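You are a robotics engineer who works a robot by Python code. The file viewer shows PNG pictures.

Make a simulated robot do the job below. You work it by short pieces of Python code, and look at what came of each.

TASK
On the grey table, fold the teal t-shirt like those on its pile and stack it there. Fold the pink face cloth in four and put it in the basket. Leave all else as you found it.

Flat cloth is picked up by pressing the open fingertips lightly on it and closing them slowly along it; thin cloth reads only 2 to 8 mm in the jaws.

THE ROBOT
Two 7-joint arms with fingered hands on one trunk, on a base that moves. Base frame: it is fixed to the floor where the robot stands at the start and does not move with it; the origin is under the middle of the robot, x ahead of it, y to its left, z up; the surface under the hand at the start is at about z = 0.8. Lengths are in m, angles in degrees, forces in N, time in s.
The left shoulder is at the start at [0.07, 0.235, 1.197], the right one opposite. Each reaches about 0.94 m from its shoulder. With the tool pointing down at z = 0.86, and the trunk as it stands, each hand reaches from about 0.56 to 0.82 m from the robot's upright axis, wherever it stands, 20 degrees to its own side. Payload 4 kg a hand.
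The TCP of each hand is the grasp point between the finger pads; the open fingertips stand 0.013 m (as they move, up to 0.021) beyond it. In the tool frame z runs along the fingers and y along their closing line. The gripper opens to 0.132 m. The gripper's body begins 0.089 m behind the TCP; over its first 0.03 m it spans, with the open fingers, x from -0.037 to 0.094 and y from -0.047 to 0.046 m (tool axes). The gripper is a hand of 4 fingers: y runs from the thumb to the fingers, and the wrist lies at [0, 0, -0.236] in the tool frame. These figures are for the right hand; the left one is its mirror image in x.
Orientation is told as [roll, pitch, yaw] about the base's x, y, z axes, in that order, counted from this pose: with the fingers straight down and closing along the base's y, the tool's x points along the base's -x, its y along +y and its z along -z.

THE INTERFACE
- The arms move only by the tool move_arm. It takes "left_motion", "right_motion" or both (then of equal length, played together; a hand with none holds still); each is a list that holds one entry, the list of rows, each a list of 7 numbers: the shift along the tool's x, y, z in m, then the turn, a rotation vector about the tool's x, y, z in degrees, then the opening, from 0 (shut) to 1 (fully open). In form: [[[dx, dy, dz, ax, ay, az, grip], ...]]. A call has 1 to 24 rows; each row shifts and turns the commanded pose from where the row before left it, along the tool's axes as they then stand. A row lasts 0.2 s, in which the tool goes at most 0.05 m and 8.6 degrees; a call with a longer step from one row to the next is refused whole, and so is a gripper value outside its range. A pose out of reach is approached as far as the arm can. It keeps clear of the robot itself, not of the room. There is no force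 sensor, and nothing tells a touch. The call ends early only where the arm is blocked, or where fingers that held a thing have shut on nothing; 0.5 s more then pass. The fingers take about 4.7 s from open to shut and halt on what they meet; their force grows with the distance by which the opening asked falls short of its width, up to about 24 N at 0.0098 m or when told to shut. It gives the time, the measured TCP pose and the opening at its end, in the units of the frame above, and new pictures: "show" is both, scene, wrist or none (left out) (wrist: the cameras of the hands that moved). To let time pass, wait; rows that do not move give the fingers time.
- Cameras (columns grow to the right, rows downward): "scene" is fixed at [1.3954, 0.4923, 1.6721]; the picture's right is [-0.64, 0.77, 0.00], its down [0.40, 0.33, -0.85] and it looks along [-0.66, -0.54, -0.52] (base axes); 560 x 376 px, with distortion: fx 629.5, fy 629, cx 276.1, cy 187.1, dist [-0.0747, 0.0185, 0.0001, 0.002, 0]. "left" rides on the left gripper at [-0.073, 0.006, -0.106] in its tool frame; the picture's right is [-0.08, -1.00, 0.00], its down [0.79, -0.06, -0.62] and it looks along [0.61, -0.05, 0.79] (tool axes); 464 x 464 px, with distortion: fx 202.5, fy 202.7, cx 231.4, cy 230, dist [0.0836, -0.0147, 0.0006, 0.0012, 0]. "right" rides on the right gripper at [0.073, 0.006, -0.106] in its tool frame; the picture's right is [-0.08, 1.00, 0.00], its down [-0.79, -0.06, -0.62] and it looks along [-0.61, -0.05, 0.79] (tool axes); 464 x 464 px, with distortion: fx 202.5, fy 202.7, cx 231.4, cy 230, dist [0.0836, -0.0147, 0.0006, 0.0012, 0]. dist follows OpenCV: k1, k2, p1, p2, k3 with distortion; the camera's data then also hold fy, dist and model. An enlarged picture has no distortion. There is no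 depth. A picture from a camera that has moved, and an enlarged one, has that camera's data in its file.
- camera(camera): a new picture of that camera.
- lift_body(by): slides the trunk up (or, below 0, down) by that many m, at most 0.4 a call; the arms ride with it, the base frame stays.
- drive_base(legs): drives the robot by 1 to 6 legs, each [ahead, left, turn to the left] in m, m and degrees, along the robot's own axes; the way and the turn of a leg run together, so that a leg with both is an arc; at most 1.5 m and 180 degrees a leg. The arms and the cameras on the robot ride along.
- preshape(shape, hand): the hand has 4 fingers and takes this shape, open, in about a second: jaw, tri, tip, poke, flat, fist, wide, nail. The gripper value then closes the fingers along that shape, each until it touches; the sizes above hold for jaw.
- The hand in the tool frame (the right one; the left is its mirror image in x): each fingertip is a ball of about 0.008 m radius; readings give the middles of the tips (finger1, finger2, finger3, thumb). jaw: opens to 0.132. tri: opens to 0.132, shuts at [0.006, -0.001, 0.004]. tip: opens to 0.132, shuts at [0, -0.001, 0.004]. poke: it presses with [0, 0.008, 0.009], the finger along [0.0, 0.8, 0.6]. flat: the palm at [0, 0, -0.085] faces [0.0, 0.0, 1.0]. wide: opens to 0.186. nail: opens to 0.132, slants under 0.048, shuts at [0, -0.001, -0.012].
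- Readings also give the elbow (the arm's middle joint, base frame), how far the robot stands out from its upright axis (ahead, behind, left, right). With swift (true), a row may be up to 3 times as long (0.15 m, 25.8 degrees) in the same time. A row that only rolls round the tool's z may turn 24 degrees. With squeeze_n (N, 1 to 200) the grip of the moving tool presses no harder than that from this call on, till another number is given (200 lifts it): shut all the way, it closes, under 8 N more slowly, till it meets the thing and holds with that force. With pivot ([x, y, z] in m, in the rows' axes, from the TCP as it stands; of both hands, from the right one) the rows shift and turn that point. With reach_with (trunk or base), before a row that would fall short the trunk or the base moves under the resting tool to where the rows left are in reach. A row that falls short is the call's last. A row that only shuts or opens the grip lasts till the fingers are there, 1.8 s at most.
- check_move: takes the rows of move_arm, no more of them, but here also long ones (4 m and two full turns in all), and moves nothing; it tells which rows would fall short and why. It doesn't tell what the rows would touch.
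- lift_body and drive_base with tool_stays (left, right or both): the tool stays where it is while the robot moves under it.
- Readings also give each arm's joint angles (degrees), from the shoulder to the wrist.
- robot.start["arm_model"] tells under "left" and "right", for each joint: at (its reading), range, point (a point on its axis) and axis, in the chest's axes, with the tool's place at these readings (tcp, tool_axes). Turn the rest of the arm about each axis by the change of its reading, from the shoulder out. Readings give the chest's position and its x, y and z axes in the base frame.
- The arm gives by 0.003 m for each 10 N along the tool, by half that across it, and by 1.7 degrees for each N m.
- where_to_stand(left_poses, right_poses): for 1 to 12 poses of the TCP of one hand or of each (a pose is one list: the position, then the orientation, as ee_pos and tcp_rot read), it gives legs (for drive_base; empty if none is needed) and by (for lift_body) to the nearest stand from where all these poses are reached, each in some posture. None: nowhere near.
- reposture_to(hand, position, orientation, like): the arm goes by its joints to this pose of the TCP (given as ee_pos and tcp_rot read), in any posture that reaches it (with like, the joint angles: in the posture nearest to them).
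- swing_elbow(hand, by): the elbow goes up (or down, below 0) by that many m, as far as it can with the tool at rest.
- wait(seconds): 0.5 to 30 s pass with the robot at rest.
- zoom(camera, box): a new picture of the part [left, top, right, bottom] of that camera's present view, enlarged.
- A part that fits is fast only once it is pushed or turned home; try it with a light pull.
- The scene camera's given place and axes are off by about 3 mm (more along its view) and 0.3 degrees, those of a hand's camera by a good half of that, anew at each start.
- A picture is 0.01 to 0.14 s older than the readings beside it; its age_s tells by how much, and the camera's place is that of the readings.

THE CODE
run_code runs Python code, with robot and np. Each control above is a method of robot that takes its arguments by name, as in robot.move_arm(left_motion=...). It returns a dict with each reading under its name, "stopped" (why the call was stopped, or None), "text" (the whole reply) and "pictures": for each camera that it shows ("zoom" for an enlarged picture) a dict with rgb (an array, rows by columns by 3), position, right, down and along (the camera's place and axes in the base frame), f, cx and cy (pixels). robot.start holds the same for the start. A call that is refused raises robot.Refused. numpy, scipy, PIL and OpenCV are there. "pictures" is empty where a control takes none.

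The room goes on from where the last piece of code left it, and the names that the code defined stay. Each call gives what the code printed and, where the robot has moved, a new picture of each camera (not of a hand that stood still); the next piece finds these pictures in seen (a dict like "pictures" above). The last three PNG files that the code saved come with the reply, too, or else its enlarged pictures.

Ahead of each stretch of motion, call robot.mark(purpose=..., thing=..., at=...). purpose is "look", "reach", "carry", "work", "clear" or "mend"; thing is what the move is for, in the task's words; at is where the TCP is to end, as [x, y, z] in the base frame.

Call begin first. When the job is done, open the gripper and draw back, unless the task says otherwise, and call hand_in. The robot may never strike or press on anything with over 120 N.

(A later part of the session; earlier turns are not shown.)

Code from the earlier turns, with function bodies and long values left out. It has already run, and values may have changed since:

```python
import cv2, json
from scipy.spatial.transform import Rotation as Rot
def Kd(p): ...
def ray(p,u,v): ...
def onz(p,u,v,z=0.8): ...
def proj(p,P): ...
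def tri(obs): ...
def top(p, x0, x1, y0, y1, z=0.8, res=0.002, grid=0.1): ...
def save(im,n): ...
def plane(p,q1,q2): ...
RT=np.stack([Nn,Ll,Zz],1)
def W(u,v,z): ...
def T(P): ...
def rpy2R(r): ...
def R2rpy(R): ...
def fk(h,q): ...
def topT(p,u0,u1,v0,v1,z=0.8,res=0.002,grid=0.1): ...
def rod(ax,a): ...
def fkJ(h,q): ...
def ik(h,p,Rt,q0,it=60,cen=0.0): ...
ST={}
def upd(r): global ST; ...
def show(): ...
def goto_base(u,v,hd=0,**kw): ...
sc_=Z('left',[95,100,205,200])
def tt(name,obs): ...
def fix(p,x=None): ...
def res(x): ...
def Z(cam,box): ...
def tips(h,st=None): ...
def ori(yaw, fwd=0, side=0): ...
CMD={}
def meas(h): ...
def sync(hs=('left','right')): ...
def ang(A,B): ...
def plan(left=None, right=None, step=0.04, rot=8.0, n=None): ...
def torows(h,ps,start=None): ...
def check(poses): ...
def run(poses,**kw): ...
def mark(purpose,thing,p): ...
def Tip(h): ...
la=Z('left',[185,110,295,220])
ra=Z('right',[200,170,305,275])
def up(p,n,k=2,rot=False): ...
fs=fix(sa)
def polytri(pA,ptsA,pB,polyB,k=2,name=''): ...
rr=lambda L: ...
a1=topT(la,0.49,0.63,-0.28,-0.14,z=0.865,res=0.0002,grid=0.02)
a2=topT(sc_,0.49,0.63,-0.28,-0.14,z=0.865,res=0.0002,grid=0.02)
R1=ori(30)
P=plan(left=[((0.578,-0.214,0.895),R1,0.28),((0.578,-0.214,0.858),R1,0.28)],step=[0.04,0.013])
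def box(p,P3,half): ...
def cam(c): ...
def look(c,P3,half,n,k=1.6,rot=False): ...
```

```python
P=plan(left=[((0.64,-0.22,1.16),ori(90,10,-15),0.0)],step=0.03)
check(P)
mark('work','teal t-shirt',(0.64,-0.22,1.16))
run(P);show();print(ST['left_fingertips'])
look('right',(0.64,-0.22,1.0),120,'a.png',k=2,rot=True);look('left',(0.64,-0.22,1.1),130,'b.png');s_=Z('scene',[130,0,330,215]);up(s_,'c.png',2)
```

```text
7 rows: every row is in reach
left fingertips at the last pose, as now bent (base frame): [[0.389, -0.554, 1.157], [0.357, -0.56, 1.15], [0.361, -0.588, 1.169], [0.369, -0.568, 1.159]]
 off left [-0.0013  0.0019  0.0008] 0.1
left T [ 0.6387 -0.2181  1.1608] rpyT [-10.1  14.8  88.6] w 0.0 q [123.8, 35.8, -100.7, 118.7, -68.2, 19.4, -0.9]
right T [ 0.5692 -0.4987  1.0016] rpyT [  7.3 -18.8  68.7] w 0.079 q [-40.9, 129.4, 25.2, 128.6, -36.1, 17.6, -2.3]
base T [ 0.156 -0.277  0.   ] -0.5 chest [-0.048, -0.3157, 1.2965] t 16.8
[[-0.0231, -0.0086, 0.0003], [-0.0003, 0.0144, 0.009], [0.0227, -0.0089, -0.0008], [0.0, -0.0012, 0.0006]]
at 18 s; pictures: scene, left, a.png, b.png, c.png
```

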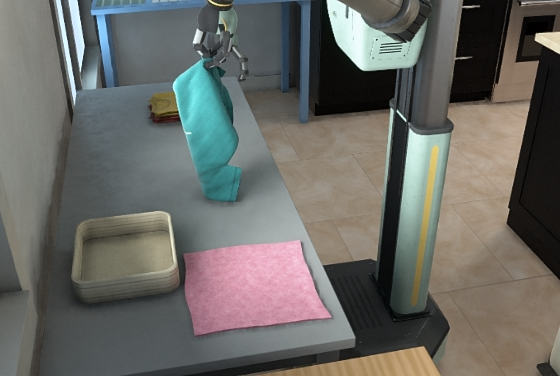

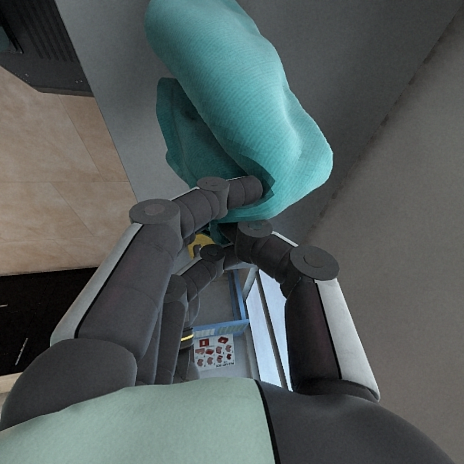

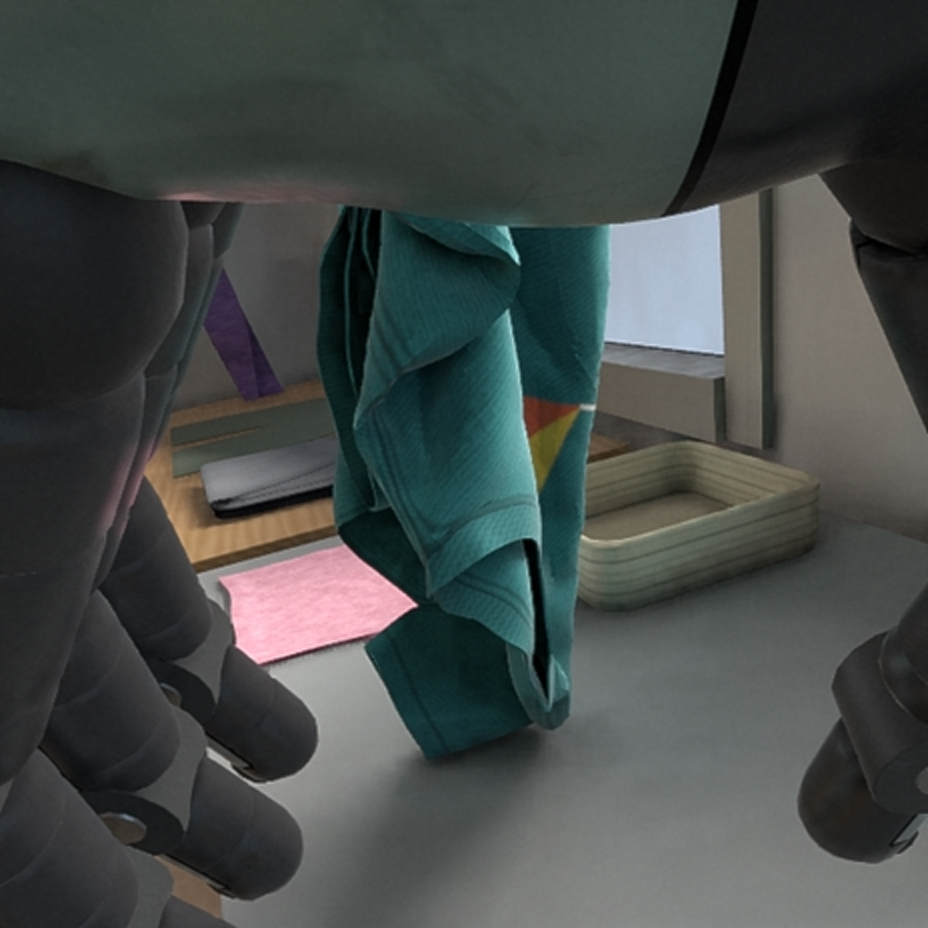

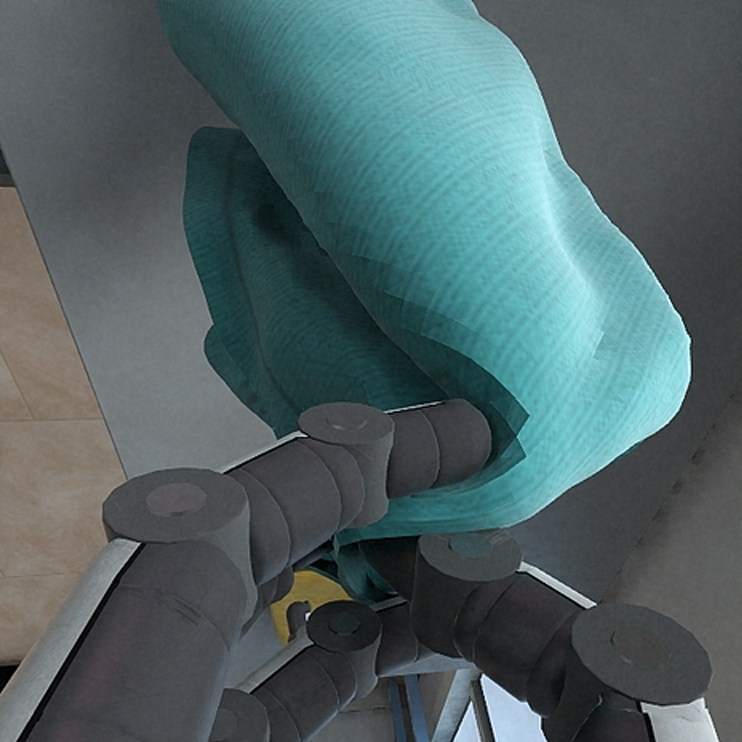

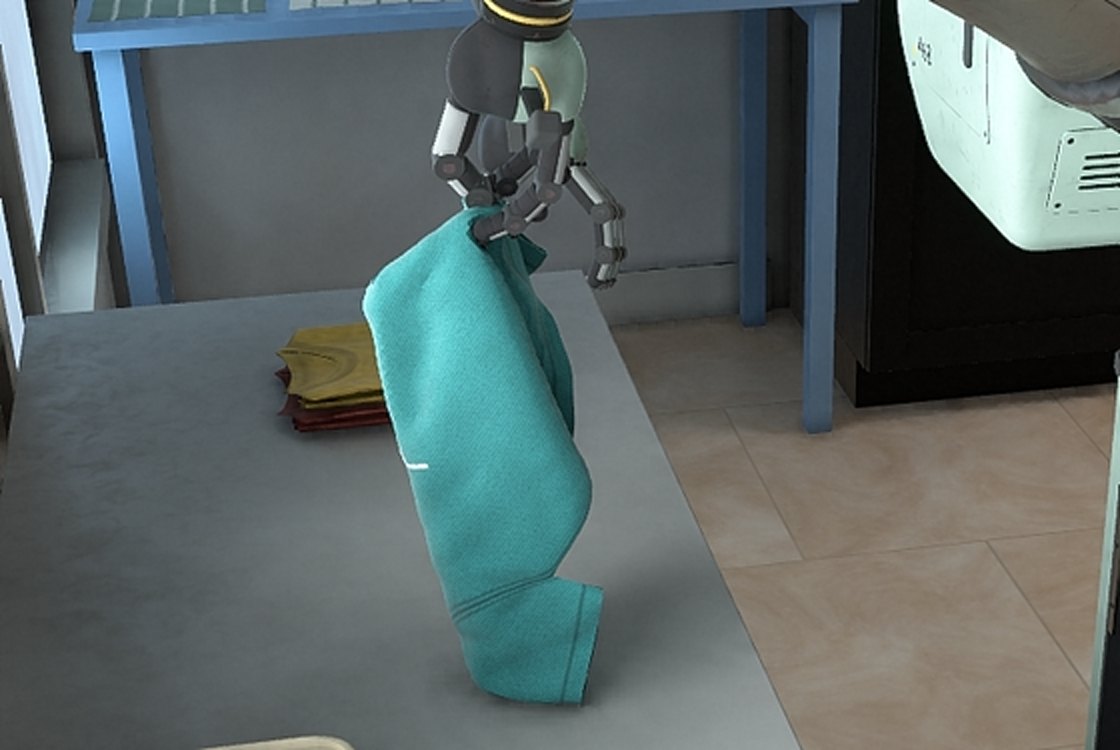

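```python
rb=look('right',(0.64,-0.22,1.0),120,'a.png',k=2,rot=True)
rc=look('right',(0.60,-0.25,1.0),50,'b.png',k=2,rot=True)
lb=Z('left',[130,0,340,210]);up(lb,'c.png',2)
f2=lambda x,y:((927-x)/2,(927-y)/2)
tt('cuff low',[(s_,585/2,702/2),(rb,*f2(430,760))])
tt('cuff up',[(s_,603/2,588/2),(rb,*f2(365,645))])
tt('mast',[(s_,405/2,466/2),(rb,*f2(597,408))])
for q in [(360,428),(430,590),(335,525),(550,725)]:
    C,r=ray(rb,*f2(*q));C=T(C);r=T(r)
    print(q,[(C+r*(v-C[1])/r[1]).round(3) for v in(-0.3,-0.25,-0.2)])
HL1=meas('left')
```

```text
cuff low [ 0.6002 -0.1457  0.7976] [0.0002, 0.0002]
cuff up [ 0.5814 -0.1529  0.8906] [0.0003, 0.0003]
mast [ 0.7218 -0.1893  0.992 ] [0.0052, 0.0052]
(360, 428) [array([ 0.587, -0.3  ,  1.029]), array([ 0.595, -0.25 ,  1.021]), array([ 0.603, -0.2  ,  1.012])]
(430, 590) [array([ 0.597, -0.3  ,  0.967]), array([ 0.607, -0.25 ,  0.948]), array([ 0.617, -0.2  ,  0.929])]
(335, 525) [array([ 0.569, -0.3  ,  1.   ]), array([ 0.574, -0.25 ,  0.986]), array([ 0.579, -0.2  ,  0.973])]
(550, 725) [array([ 0.636, -0.3  ,  0.89 ]), array([ 0.652, -0.25 ,  0.858]), array([ 0.668, -0.2  ,  0.827])]
at 20 s; pictures: a.png, b.png, c.png
```

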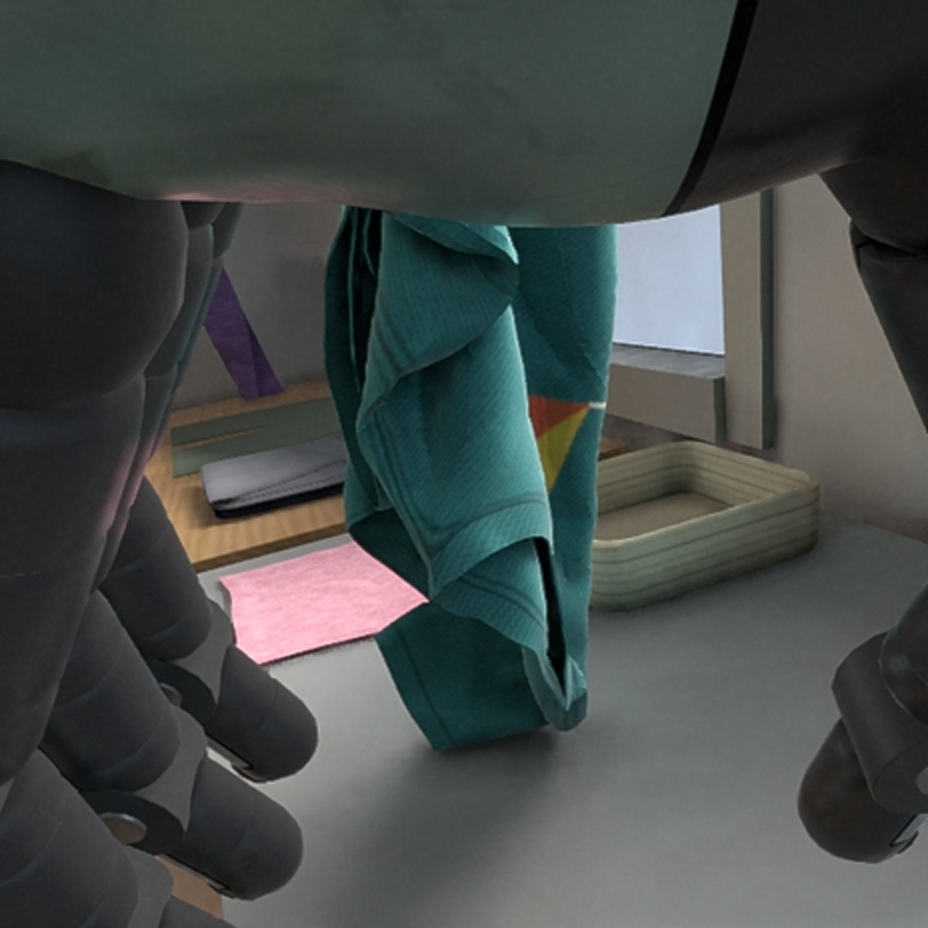

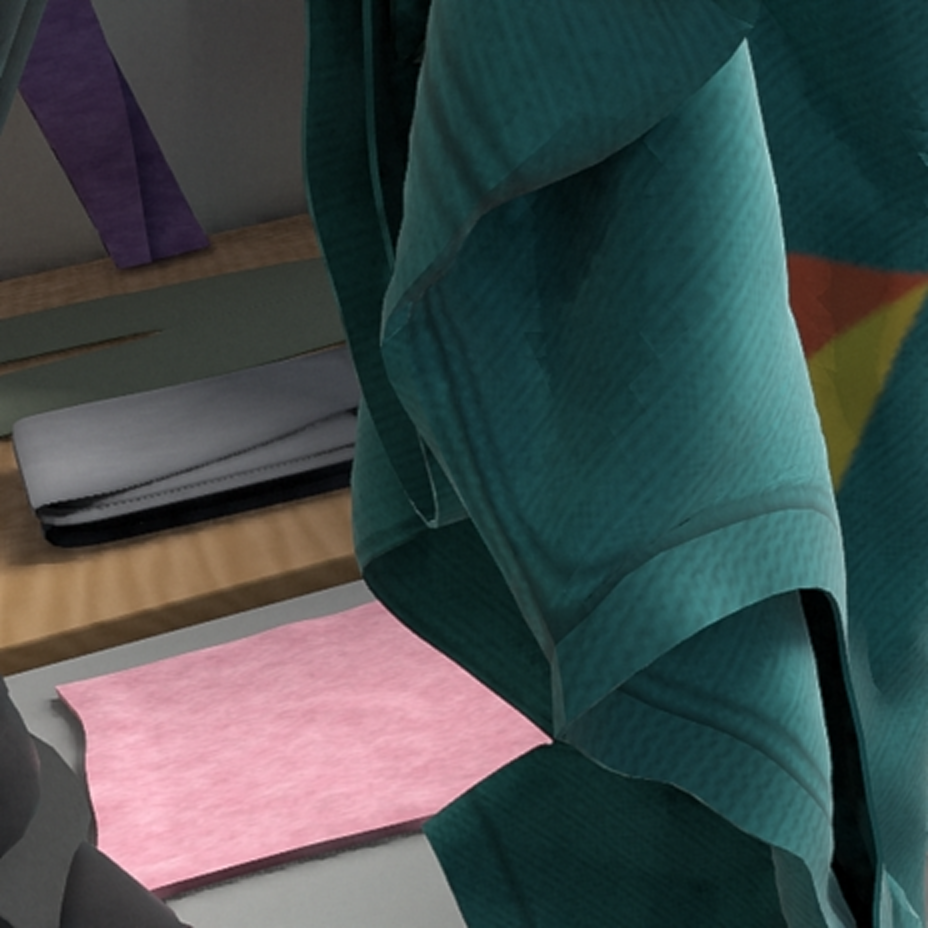

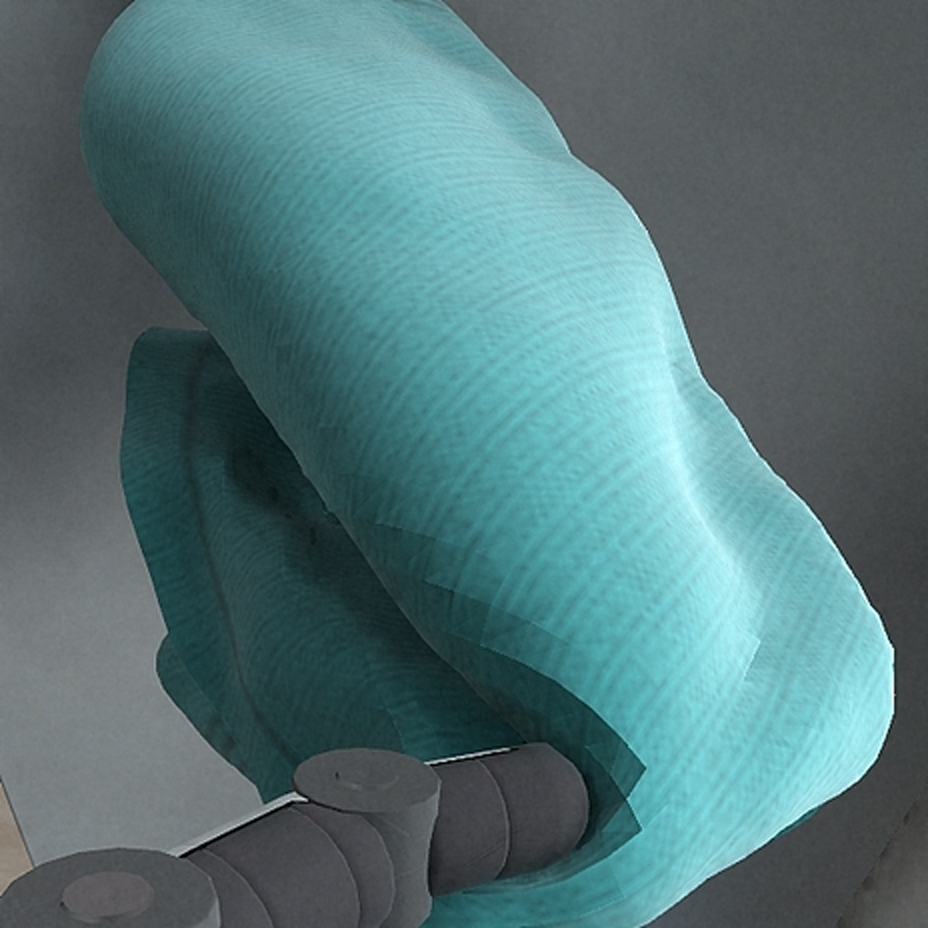

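```python
def oriD(yaw,az,tilt):
    # hand of given yaw, leaned from straight down by tilt toward azimuth az (table frame)
    a=np.radians(az);ax=np.cross([0,0,-1.],[np.cos(a),np.sin(a),0])
    return rod(ax,np.radians(tilt))@ori(yaw)
def chest():
    return T(ST['chest position']),RT.T@np.array(ST['chest axes']).T
def sim(h,wps,q=None,shift=(0,0,0),start=None):
    c,Rc=chest();c=c+np.array(shift);q=np.array(ST[h+'_joint angles']) if q is None else q
    p,R=start or CMD[h][:2]
    for P,Q in wps:
        P=np.array(P,float);rv=Rot.from_matrix(R.T@Q).as_rotvec();k=int(max(np.linalg.norm(P-p)/0.04,np.linalg.norm(rv)/0.15,1))+1;em=0
        for j in range(1,k+1):
            q,e=ik(h,Rc.T@(p+(P-p)*j/k-c),Rc.T@R@Rot.from_rotvec(rv*j/k).as_matrix(),q,it=16,cen=6);em=max(em,e)
        print(h,P.round(2),q.round(0),'err',round(em,3),round(e,3),'elbow',(c+Rc@fk(h,q)[2][3]).round(2));p,R=P,Q
    return q
print(RT.T@np.array(ST['chest axes']).T)
for y0,y1 in((215,90),(35,-90)):
    sim('right',[((0.67,-0.35,1.06),oriD(y0,35,70)),((0.75,-0.296,1.025),oriD(y0,35,70)),((0.72,-0.40,1.25),oriD((y0+y1)/2,40,50)),((0.72,-0.45,1.28),oriD(y1,45,40)),((0.92,-0.45,1.25),oriD(y1,25,50)),((0.52,-0.45,0.83),oriD(y1,30,40))])
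    print()
sim('left',[((0.76,-0.24,1.2),rod([0,0,1],np.radians(35))@ori(90,10,-15)),((0.92,-0.22,1.25),oriD(90,-25,50)),((0.52,-0.22,0.83),oriD(90,-30,40))])
```

```text
[[ 9.99963445e-01  1.13846108e-02  2.85246020e-03]
 [-1.13846108e-02  9.99963445e-01 -5.59884616e-04]
 [-2.90000000e-03  5.00000000e-04  1.00000000e+00]]
right [ 0.67 -0.35  1.06] [ -64.  136.   32.  138.   16.  -46. -170.] err 0.027 0.027 elbow [ 0.47 -0.74  1.39]
right [ 0.75 -0.3   1.02] [ -64.  145.   28.  124.   23.  -33. -170.] err 0.048 0.048 elbow [ 0.49 -0.7   1.4 ]
right [ 0.72 -0.4   1.25] [-30. 129.  46. 126. -32.   4. -74.] err 0.018 0.0 elbow [ 0.35 -0.77  1.49]
right [ 0.72 -0.45  1.28] [-28. 128.  49. 114. -43.  24. -17.] err 0.0 0.0 elbow [ 0.35 -0.77  1.5 ]
right [ 0.92 -0.45  1.25] [-49. 145.  51.  88. -31.   8. -28.] err 0.0 0.0 elbow [ 0.46 -0.69  1.48]
right [ 0.52 -0.45  0.83] [-64. 145.   1. 138.  17. -34. -44.] err 0.065 0.065 elbow [ 0.49 -0.71  1.39]

right [ 0.67 -0.35  1.06] [-64. 145.  15. 137.  49. -43.  -8.] err 0.005 0.005 elbow [ 0.49 -0.71  1.4 ]
right [ 0.75 -0.3   1.02] [-64. 145.  32. 123.  16. -33.  17.] err 0.045 0.045 elbow [ 0.49 -0.7   1.4 ]
right [ 0.72 -0.4   1.25] [-31. 128.  47. 126. -32.   4. 106.] err 0.018 0.0 elbow [ 0.36 -0.77  1.49]
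right [ 0.72 -0.45  1.28] [-33. 126.  57. 114. -49.  23. 161.] err 0.0 0.0 elbow [ 0.36 -0.78  1.48]
right [ 0.92 -0.45  1.25] [-54. 142.  60.  87. -38.   6. 147.] err 0.0 0.0 elbow [ 0.46 -0.71  1.45]
right [ 0.52 -0.45  0.83] [-64. 145.   1. 138.  17. -34. 136.] err 0.065 0.065 elbow [ 0.49 -0.71  1.39]

left [ 0.76 -0.24  1.2 ] [ 128.   17. -111.   90.  -70.   22.   21.] err 0.0 0.0 elbow [0.5  0.03 1.5 ]
left [ 0.92 -0.22  1.25] [ 116.   28. -103.   84.  -50.   -5.  -30.] err 0.0 0.0 elbow [0.52 0.09 1.43]
left [ 0.52 -0.22  0.83] [  46.   48. -113.  132.   28.  -63.  -96.] err 0.0 0.0 elbow [0.4  0.19 1.11]
at 20 s; pictures: none, as the robot has not moved
```

```python
def ikT(h,P,Q,q0,shift=(0,0,0),cen=8):
    c,Rc=chest();c=c+np.array(shift);return ik(h,Rc.T@(np.array(P)-c),Rc.T@Q,q0,it=80,cen=cen)
def fkT(h,q):
    c,Rc=chest();P,R,pts=fk(h,q);return c+Rc@P,Rc@R,c+np.array(pts)@Rc.T
q0=np.array(ST['right_joint angles'])
for y0,y1,q7 in((215,90,-150),(35,-90,30)):
    pre=(0.66,-0.36,1.065);Q=oriD(y0,35,70)
    q,e=ikT('right',pre,Q,[80,50,-100,110,0,-40,q7]);print(q.round(0),e)
    for s in np.linspace(0,1,7):
        P,R,pts=fkT('right',q0+(q-q0)*s);print('   ',P.round(2),R[:,2].round(2),'wrist',pts[5].round(2),'elbow',pts[3].round(2))
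    sim('right',[((0.75,-0.296,1.025),oriD(y0,35,70)),((0.72,-0.40,1.25),oriD((y0+y1)/2,40,50)),((0.72,-0.45,1.28),oriD(y1,45,40)),((0.92,-0.45,1.25),oriD(y1,25,50)),((0.52,-0.45,0.83),oriD(y1,30,40))],q=q,start=(np.array(pre),Q))
    print()
```

```text
[ 116.   49. -145.  141.   10.  -45. -170.] 0.029338334460724987
    [ 0.57 -0.5   1.  ] [ 0.    0.34 -0.94] wrist [ 0.57 -0.58  1.23] elbow [ 0.39 -0.77  1.45]
    [ 0.61 -0.58  1.03] [ 0.35  0.37 -0.86] wrist [ 0.53 -0.67  1.23] elbow [ 0.29 -0.82  1.44]
    [ 0.64 -0.59  1.03] [ 0.59  0.42 -0.69] wrist [ 0.5  -0.68  1.2 ] elbow [ 0.23 -0.85  1.36]
    [ 0.66 -0.51  1.04] [ 0.7   0.49 -0.51] wrist [ 0.5  -0.63  1.16] elbow [ 0.25 -0.86  1.28]
    [ 0.67 -0.41  1.06] [ 0.71  0.58 -0.4 ] wrist [ 0.51 -0.55  1.16] elbow [ 0.32 -0.84  1.25]
    [ 0.66 -0.34  1.08] [ 0.68  0.61 -0.4 ] wrist [ 0.5  -0.48  1.17] elbow [ 0.4  -0.81  1.28]
    [ 0.66 -0.35  1.07] [ 0.74  0.49 -0.46] wrist [ 0.49 -0.47  1.18] elbow [ 0.44 -0.77  1.38]
right [ 0.75 -0.3   1.02] [ 106.   30. -145.  120.   26.  -44. -170.] err 0.024 0.009 elbow [ 0.52 -0.67  1.36]
right [ 0.72 -0.4   1.25] [114.  59. -87. 124. -58.  -1. -81.] err 0.0 0.0 elbow [ 0.41 -0.8   1.38]
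right [ 0.72 -0.45  1.28] [122.  57. -89. 112. -68.  17. -25.] err 0.0 0.0 elbow [ 0.4  -0.79  1.41]
right [ 0.92 -0.45  1.25] [110.  41. -93.  84. -54.  -3. -44.] err 0.0 0.0 elbow [ 0.48 -0.72  1.39]
right [ 0.52 -0.45  0.83] [ 31.  71. -93. 134.  11. -44. -94.] err 0.0 0.0 elbow [ 0.29 -0.83  1.17]

[ 57.  67. -90. 140.  10. -40. -25.] 1.1488209341387257e-07
    [ 0.57 -0.5   1.  ] [ 0.    0.34 -0.94] wrist [ 0.57 -0.58  1.23] elbow [ 0.39 -0.77  1.45]
    [ 0.6  -0.55  1.02] [ 0.28  0.39 -0.88] wrist [ 0.54 -0.64  1.22] elbow [ 0.32 -0.81  1.44]
    [ 0.63 -0.57  1.02] [ 0.51  0.41 -0.76] wrist [ 0.51 -0.67  1.2 ] elbow [ 0.26 -0.84  1.4 ]
    [ 0.65 -0.56  1.03] [ 0.67  0.43 -0.61] wrist [ 0.49 -0.66  1.17] elbow [ 0.24 -0.86  1.33]
    [ 0.66 -0.51  1.04] [ 0.75  0.45 -0.48] wrist [ 0.49 -0.61  1.15] elbow [ 0.25 -0.86  1.27]
    [ 0.67 -0.44  1.05] [ 0.78  0.49 -0.38] wrist [ 0.49 -0.55  1.14] elbow [ 0.29 -0.84  1.22]
    [ 0.66 -0.36  1.06] [ 0.77  0.54 -0.34] wrist [ 0.48 -0.49  1.15] elbow [ 0.36 -0.82  1.21]
right [ 0.75 -0.3   1.02] [ 55.  48. -84. 120.   4. -38. -23.] err 0.0 0.0 elbow [ 0.43 -0.75  1.15]
right [ 0.72 -0.4   1.25] [ 98.  57. -67. 123. -68.  -4.  97.] err 0.0 0.0 elbow [ 0.43 -0.79  1.34]
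right [ 0.72 -0.45  1.28] [118.  57. -84. 111. -71.  16. 155.] err 0.0 0.0 elbow [ 0.41 -0.79  1.4 ]
right [ 0.92 -0.45  1.25] [105.  41. -85.  83. -58.  -6. 132.] err 0.0 0.0 elbow [ 0.49 -0.72  1.37]
right [ 0.52 -0.45  0.83] [ 24.  71. -86. 134.   9. -44.  85.] err 0.0 0.0 elbow [ 0.28 -0.83  1.17]
at 20 s; pictures: none, as the robot has not moved
```

```python
RL2=rod([0,0,1],np.radians(35))@CMD['left'][1]
P=plan(left=[((0.645,-0.22,1.18),None,0),((0.775,-0.235,1.205),RL2,0),((0.79,-0.237,1.205),RL2,0)],step=[0.02,0.022,0.008])
check(P)
mark('work','teal t-shirt',(0.79,-0.237,1.205))
run(P);show()
rd=look('right',(0.78,-0.27,1.02),75,'a.png',k=2,rot=True);s2=Z('scene',[60,0,260,200]);up(s2,'c.png',2)
```

```text
11 rows: every row is in reach
left fingertips at the last pose, as now bent (base frame): [[0.486, -0.65, 1.202], [0.462, -0.674, 1.195], [0.483, -0.694, 1.214], [0.477, -0.672, 1.205]]
left T [ 0.7894 -0.2359  1.2057] rpyT [-10.2  14.8 123.7] w 0.0 q [128.2, 15.5, -112.9, 83.9, -68.9, 24.3, 16.3]
right T [ 0.5694 -0.4993  1.0012] rpyT [  7.3 -18.8  68.7] w 0.079 q [-41.0, 129.4, 25.2, 128.7, -36.0, 17.5, -2.3]
base T [ 0.156 -0.277  0.   ] -0.5 chest [-0.0477, -0.3168, 1.297] t 23.5
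at 24 s; pictures: scene, left, a.png, c.png
```

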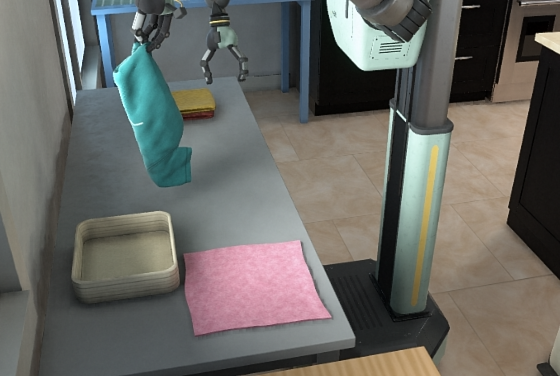

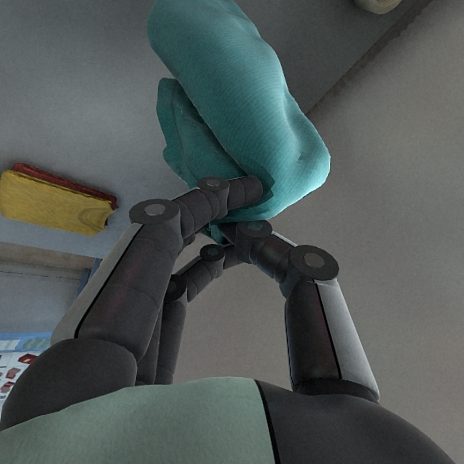

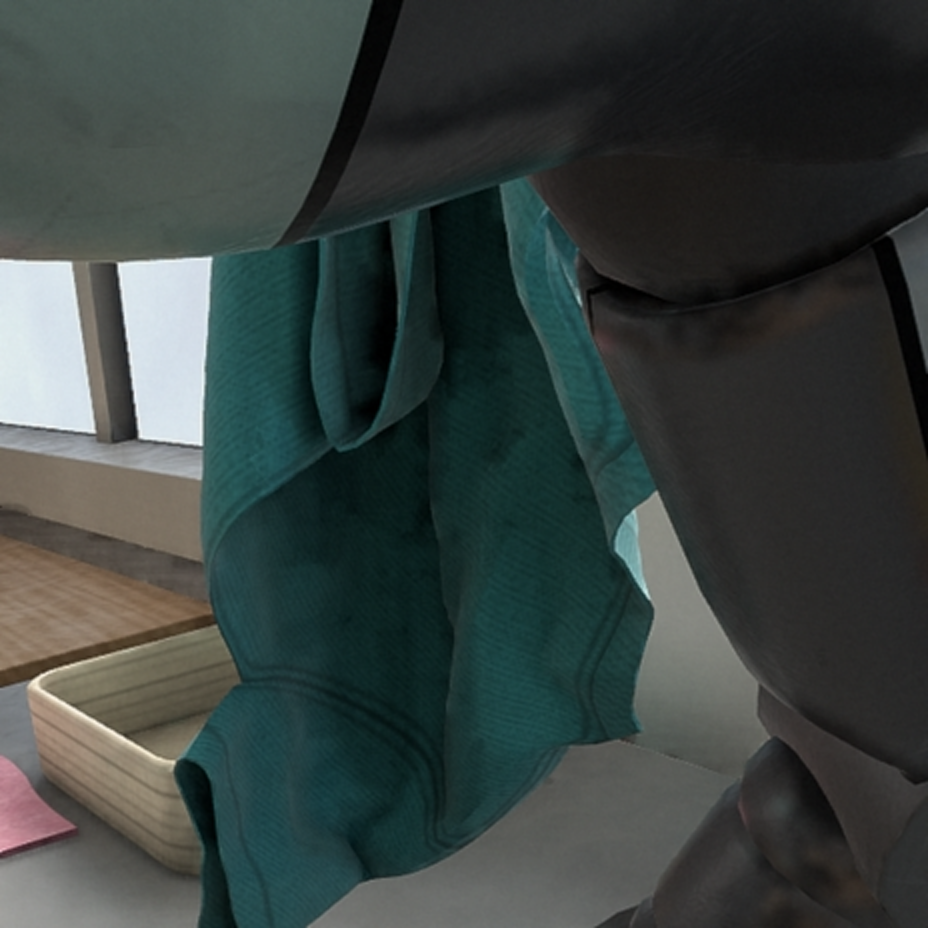

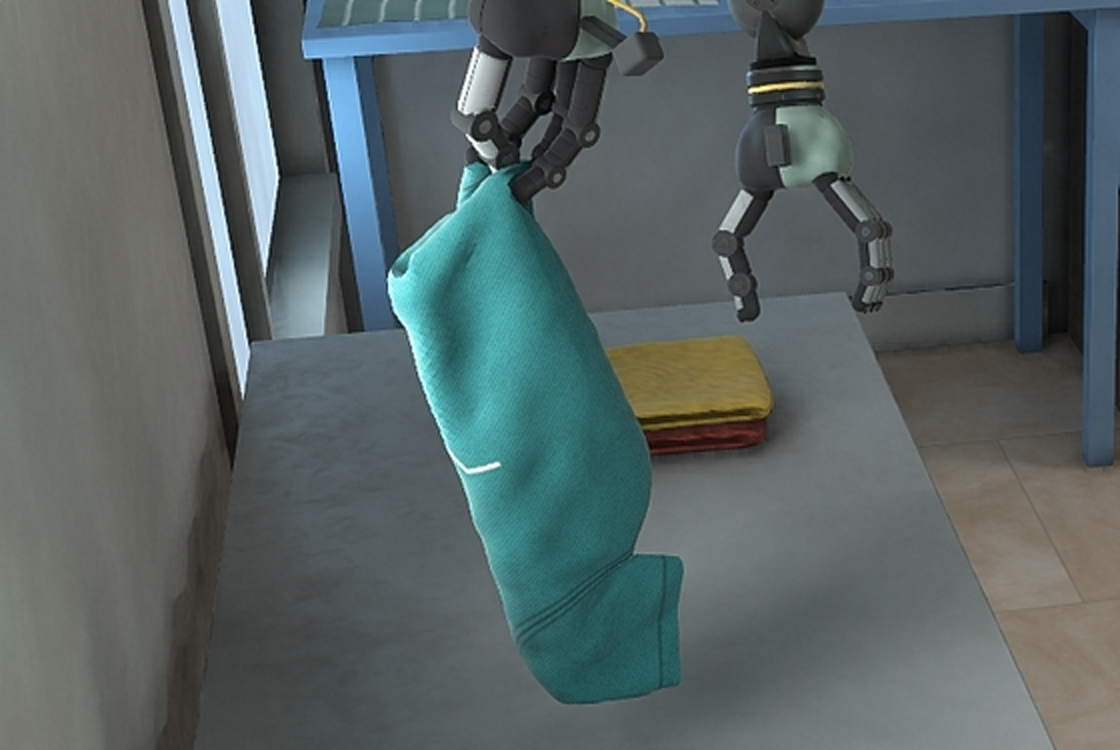

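```python
def carry(p,H0,H1):
    D=RT@H1[1]@H0[1].T@RT.T;q=dict(p)
    for kk in('right','down','along'):q[kk]=D@np.array(p[kk])
    q['position']=W(*H1[0])+D@(np.array(p['position'])-W(*H0[0]));return q
HL2=meas('left');rc2=carry(rc,HL1,HL2)
rd=look('right',(0.78,-0.27,1.02),75,'a.png',k=2,rot=True)
polytri(rc2,rr([(385,345),(430,455),(490,560),(550,660),(560,740)]),rd,rr([(500,190),(515,280),(545,360),(590,480),(615,545),(650,610)]),name='seam')
tt('H2',[(rc2,*f2(365,570)),(rd,*f2(215,560))])
tt('hemloop',[(rc2,*f2(433,527)),(rd,*f2(340,450))])
```

```text
seam (542, 582) [ 0.7745 -0.2953  1.0651] 0.0002
seam (497, 472) [ 0.7791 -0.2988  1.0479] 0.0
seam (437, 367) [ 0.7864 -0.3017  1.0301] 0.0003
seam (377, 267) [ 0.7939 -0.3039  1.0127] 0.0
seam (367, 187) [ 0.7953 -0.3107  1.0008] 0.0
H2 [ 0.7218 -0.2267  1.0018] [0.0051, 0.0051]
hemloop [ 0.7526 -0.2512  1.0224] [0.0001, 0.0001]
at 25 s; pictures: a.png
```

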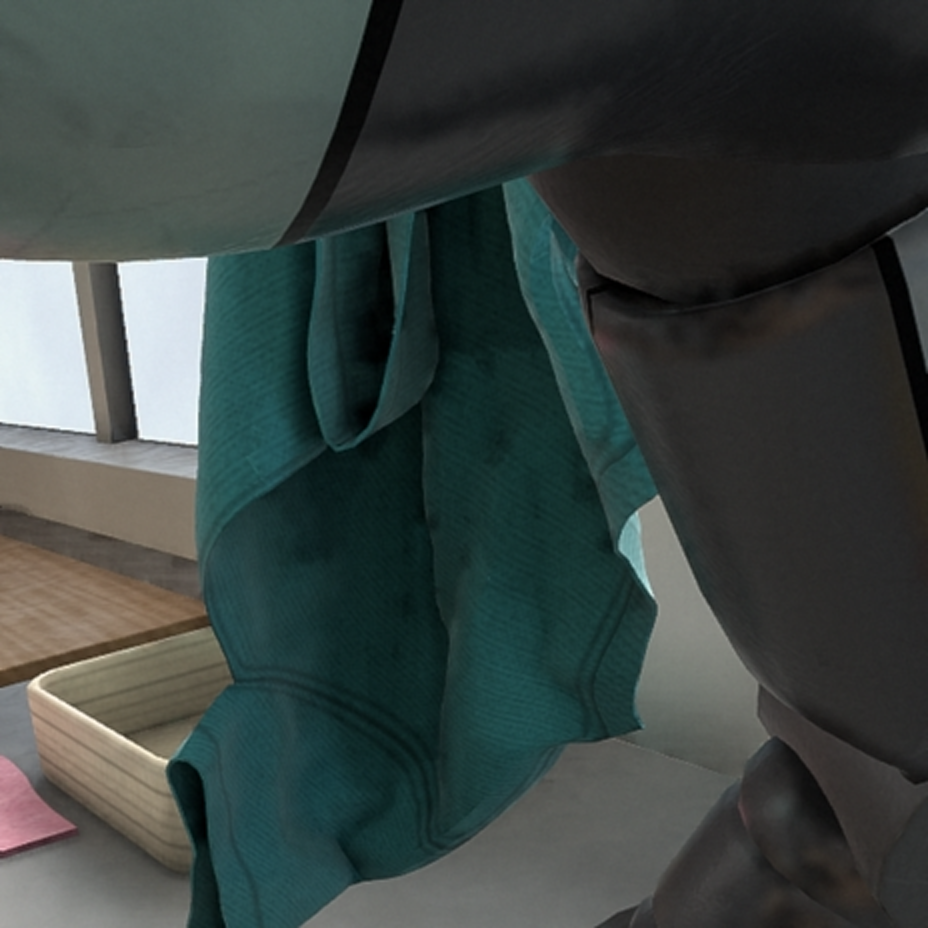

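```python
G=np.array([0.780,-0.299,1.043]);QR=oriD(42,42,72);pre=G-0.075*QR[:,2]
q0=np.array(ST['right_joint angles'])
q,e=ikT('right',pre,QR,[70,60,-90,130,0,-40,-20]);print(pre,q.round(0),e)
for s in np.linspace(0,1,7):
    P,R,pts=fkT('right',q0+(q-q0)*s);print('   ',P.round(2),R[:,2].round(2),'wrist',pts[5].round(2),'elbow',pts[3].round(2))
mark('reach','teal t-shirt',pre)
r=upd(robot.reposture_to(hand='right',position=W(*pre).tolist(),orientation=R2rpy(RT@QR).tolist(),like=q.tolist()))
sync(['right']);show()
re_=look('right',G,70,'a.png',k=2,rot=False)
```

```text
[ 0.72699205 -0.34672858  1.06617627] [ 57.  62. -80. 126.  -2. -24. -19.] 4.054347182991755e-08
    [ 0.57 -0.5   1.  ] [-0.    0.34 -0.94] wrist [ 0.57 -0.58  1.23] elbow [ 0.39 -0.77  1.45]
    [ 0.61 -0.56  1.02] [ 0.27  0.39 -0.88] wrist [ 0.55 -0.65  1.23] elbow [ 0.32 -0.82  1.44]
    [ 0.64 -0.59  1.03] [ 0.49  0.42 -0.76] wrist [ 0.53 -0.69  1.21] elbow [ 0.26 -0.85  1.39]
    [ 0.67 -0.58  1.03] [ 0.64  0.45 -0.62] wrist [ 0.52 -0.69  1.18] elbow [ 0.24 -0.86  1.32]
    [ 0.7  -0.53  1.03] [ 0.72  0.5  -0.49] wrist [ 0.53 -0.65  1.15] elbow [ 0.26 -0.86  1.25]
    [ 0.72 -0.44  1.05] [ 0.73  0.57 -0.38] wrist [ 0.55 -0.58  1.13] elbow [ 0.31 -0.84  1.21]
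    [ 0.73 -0.35  1.07] [ 0.71  0.64 -0.31] wrist [ 0.56 -0.5   1.14] elbow [ 0.38 -0.8   1.2 ]
left T [ 0.7887 -0.2353  1.206 ] rpyT [-10.2  14.8 123.7] w 0.0 q [128.2, 15.6, -112.9, 84.1, -68.9, 24.2, 16.4]
right T [ 0.7271 -0.3465  1.0663] rpyT [ -0.2 -72.1  42.4] w 0.079 q [54.3, 61.3, -77.4, 127.0, -3.5, -25.0, -19.8]
base T [ 0.156 -0.277  0.   ] -0.5 chest [-0.0478, -0.3166, 1.2974] t 29.0
at 29 s; pictures: scene, right, a.png
```

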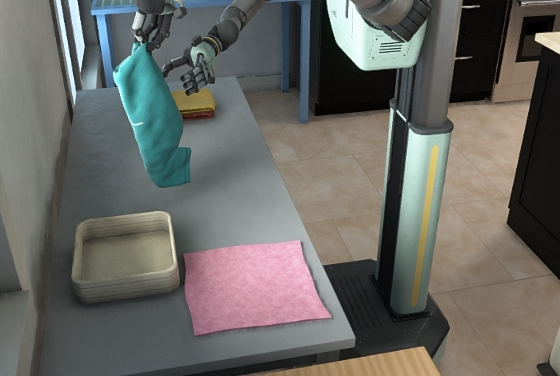

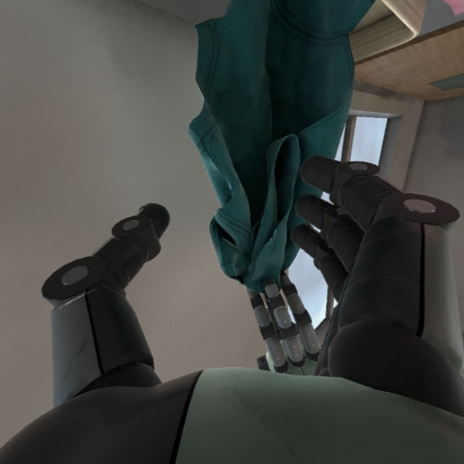

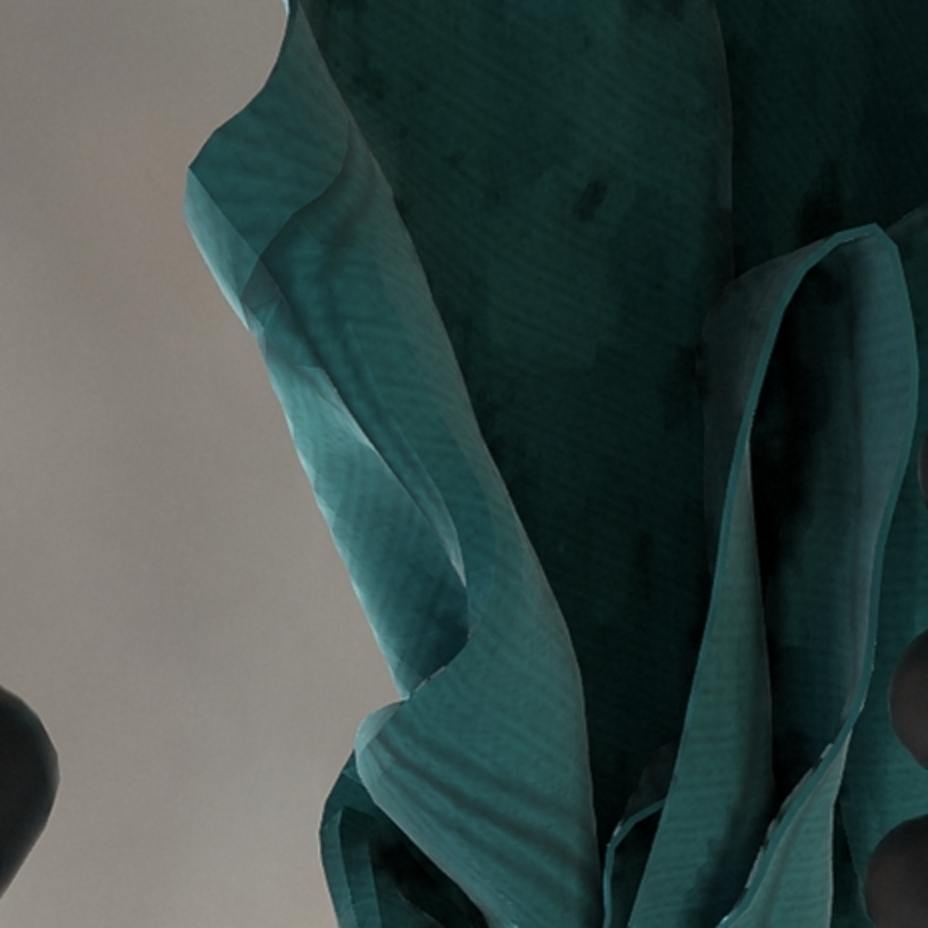

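```python
tt('necktip',[(re_,95,85),(rd,*f2(615,550))])
tt('necktip',[(re_,95,85),(rc2,*f2(560,740))])
tt('shpt',[(re_,234,310),(rc2,*f2(385,345))])
polytri(rd,rr([(512,250),(535,320),(560,390),(590,470),(615,550)]),re_,[(190,170),(250,300),(330,390),(420,480),(465,580),(468,640),(410,700)],name='seam')
polytri(rc2,rr([(385,345),(430,455),(490,560),(550,660),(560,740)]),re_,[(190,170),(250,300),(330,390),(420,480),(465,580),(468,640),(410,700)],name='seam2')
def overlay(p,pts,n,k=2,rot=False):
    im=cv2.resize(p['rgb'],None,fx=k,fy=k,interpolation=cv2.INTER_CUBIC)
    for i,uv in enumerate(proj(p,[W(*x) for x in pts])):
        cv2.circle(im,tuple(int(t) for t in (uv+.5)*k),5,[(255,0,0),(255,255,0),(0,0,255),(255,0,255),(255,255,255)][i%5],-1)
    save(im[::-1,::-1].copy() if rot else im,n)
overlay(re_,[G,G+0.015*QR[:,2],G+0.03*QR[:,2]],'a.png')
```

```text
necktip [ 0.7647 -0.3472  1.0073] [0.0033, 0.0033]
necktip [ 0.8012 -0.324   1.0056] [0.0007, 0.0007]
shpt [ 0.7781 -0.3022  1.0657] [0.0009, 0.0009]
seam (415, 677) [ 0.7604 -0.3161  1.0643] 0.0015
seam (392, 607) [ 0.7675 -0.3144  1.0504] 0.0001
seam (367, 537) [ 0.7652 -0.3265  1.0368] 0.0002
seam (337, 457) [ 0.7598 -0.3443  1.022 ] 0.0001
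seam (312, 377) [ 0.7647 -0.3472  1.0073] 0.0033
seam2 (542, 582) [ 0.7781 -0.3026  1.0665] 0.0001
seam2 (497, 472) [ 0.7817 -0.3043  1.0493] 0.0
seam2 (437, 367) [ 0.7912 -0.312   1.0337] 0.0001
seam2 (377, 267) [ 0.8006 -0.3189  1.0184] 0.0
seam2 (367, 187) [ 0.8012 -0.3238  1.0061] 0.0001
at 29 s; pictures: a.png
```

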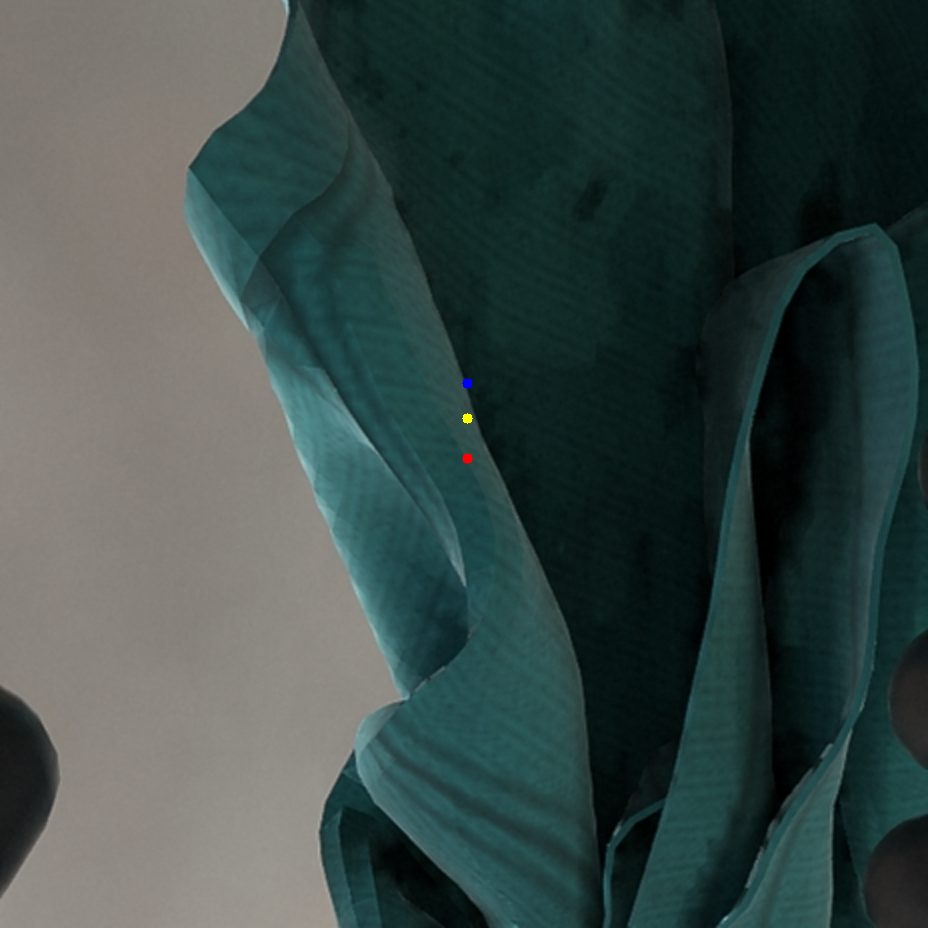

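```python
G=np.array([0.794,-0.296,1.043])
mark('reach','teal t-shirt',G)
run(plan(right=[(G-0.045*QR[:,2],QR,0.34),(G,QR,0.34)],step=[0.01,0.012]))
show()
rf=look('right',G,80,'a.png',k=1.8);look('scene',G,47,'b.png')
```

```text
left T [ 0.789  -0.2349  1.2057] rpyT [-10.2  14.8 123.7] w 0.0 q [128.2, 15.6, -112.8, 84.2, -68.9, 24.2, 16.4]
right T [ 0.7942 -0.2961  1.0427] rpyT [  0.3 -72.   41.4] w 0.0445 q [55.8, 47.2, -77.1, 112.3, -5.2, -24.6, -21.0]
base T [ 0.156 -0.277  0.   ] -0.5 chest [-0.0467, -0.3167, 1.2976] t 31.3
at 31 s; pictures: scene, right, a.png, b.png
```

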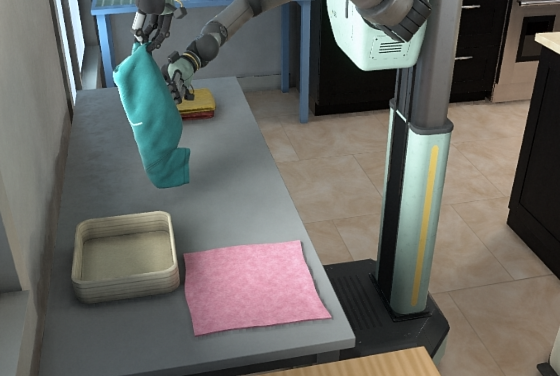

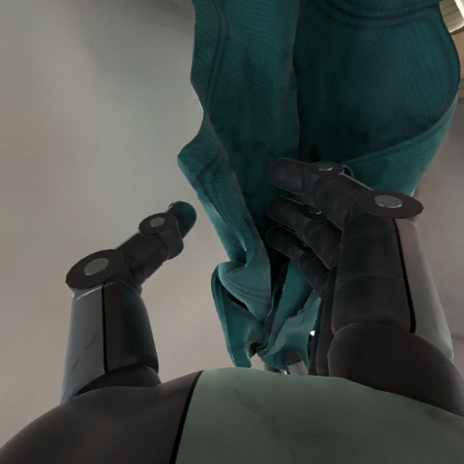

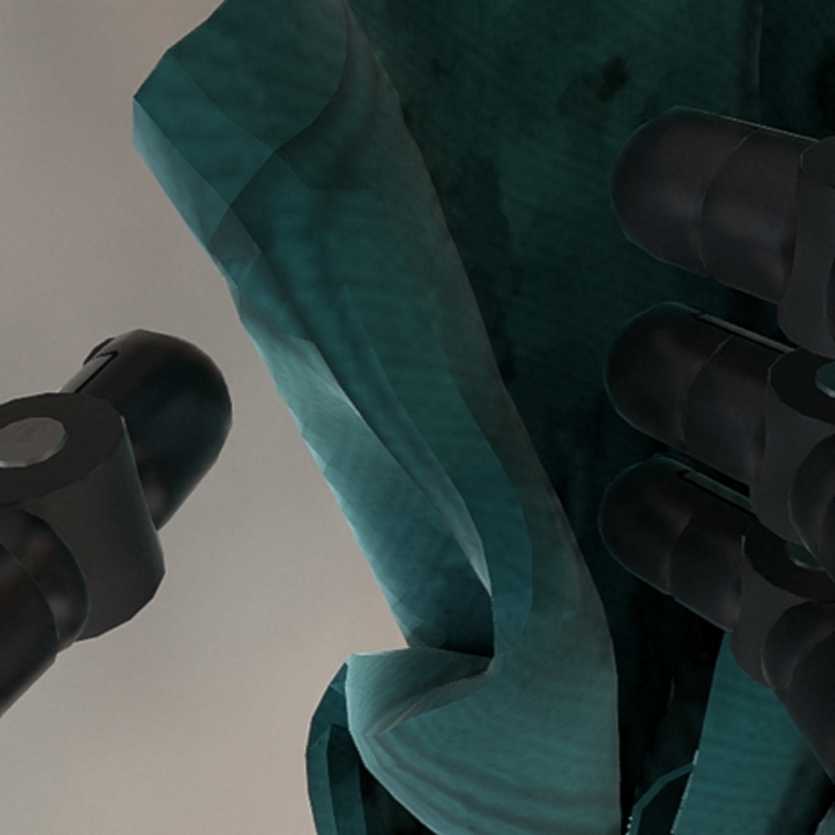

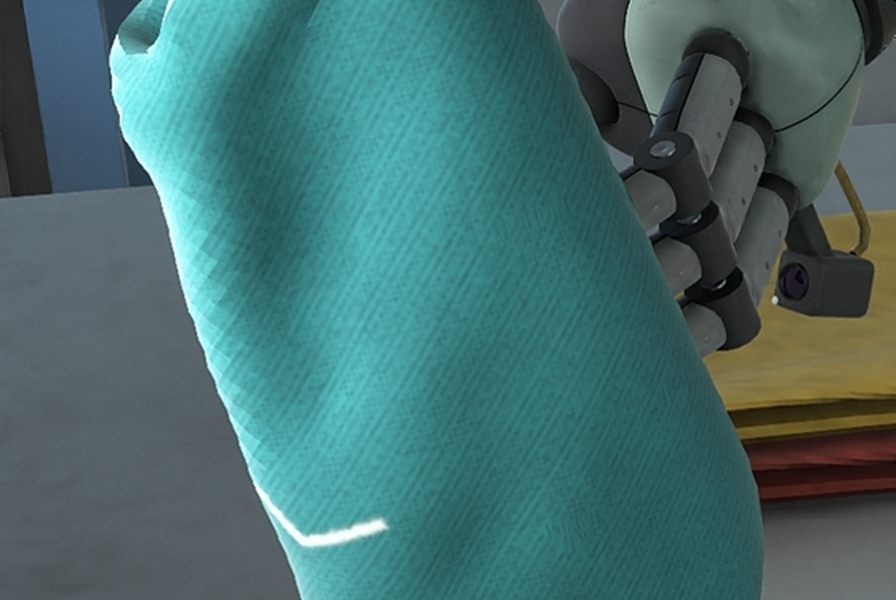

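```python
for nm,o in (('necktip',[(re_,95,85),(rf,133/1.8,98/1.8)]),('collar',[(re_,240/2,290/2),(rf,225/1.8,215/1.8)]),('mid',[(re_,320/2,370/2),(rf,313/1.8,343/1.8)]),('shpt',[(re_,465/2,585/2),(rf,491/1.8,595/1.8)])):
    Pp=tt(nm,o);p,R=meas('right');print('   tool',(R.T@(Pp-p)).round(4))
```

```text
necktip [ 0.805  -0.3216  1.0046] [0.0004, 0.0004]
   tool [ 0.0389 -0.0263  0.0033]
collar [ 0.8192 -0.3058  1.0186] [0.0015, 0.0015]
   tool [ 0.0191 -0.0239  0.0191]
mid [ 0.7919 -0.3125  1.0304] [0.001, 0.001]
   tool [ 0.0156 -0.0108 -0.0082]
shpt [ 0.7785 -0.3012  1.0599] [0.0008, 0.0008]
   tool [-0.0117  0.0067 -0.0197]
at 31 s; pictures: none, as the robot has not moved
```

```python
run(plan(right=[(None,None,0.0)]));run(plan(right=[(None,None,0.0)]))
print(ST['right_gripper_width'],ST['right_fingertips'])
P=plan(right=[((0.73,-0.365,1.16),oriD(35,42,40),0)],left=[((0.825,-0.265,1.15),None,0)],step=0.025,rot=6)
check(P)
mark('work','teal t-shirt',(0.73,-0.365,1.16))
run(P);show();print(ST['right_fingertips'])
look('scene',(0.78,-0.3,1.05),110,'b.png',2)
```

```text
0.0 [[0.0224, -0.0102, -0.001], [0.0003, 0.0138, 0.0093], [-0.023, -0.0097, -0.0013], [0.0004, 0.0, -0.0006]]
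7 rows: every row is in reach
left fingertips at the last pose, as now bent (base frame): [[0.496, -0.694, 1.146], [0.472, -0.718, 1.14], [0.493, -0.738, 1.159], [0.487, -0.716, 1.15]]
right fingertips at the last pose, as now bent (base frame): [[0.33, -0.746, 1.145], [0.355, -0.724, 1.154], [0.366, -0.75, 1.175], [0.349, -0.737, 1.16]]
 off left [-0.001   0.0017  0.0006] 0.2
left T [ 0.824  -0.2633  1.1506] rpyT [-10.2  14.8 123.7] w 0.0 q [121.2, 9.4, -115.2, 75.7, -65.1, 21.4, 15.0]
right T [ 0.7303 -0.3659  1.1602] rpyT [  6.1 -39.3  32.7] w 0.0 q [91.9, 46.5, -70.4, 117.9, -73.0, -8.3, 35.1]
base T [ 0.155 -0.277  0.   ] -0.5 chest [-0.0469, -0.3168, 1.2963] t 36.7
[[0.0224, -0.0102, -0.001], [0.0003, 0.0138, 0.0093], [-0.023, -0.0097, -0.0013], [-0.0011, 0.0009, 0.0001]]
at 37 s; pictures: scene, right, left, b.png
```

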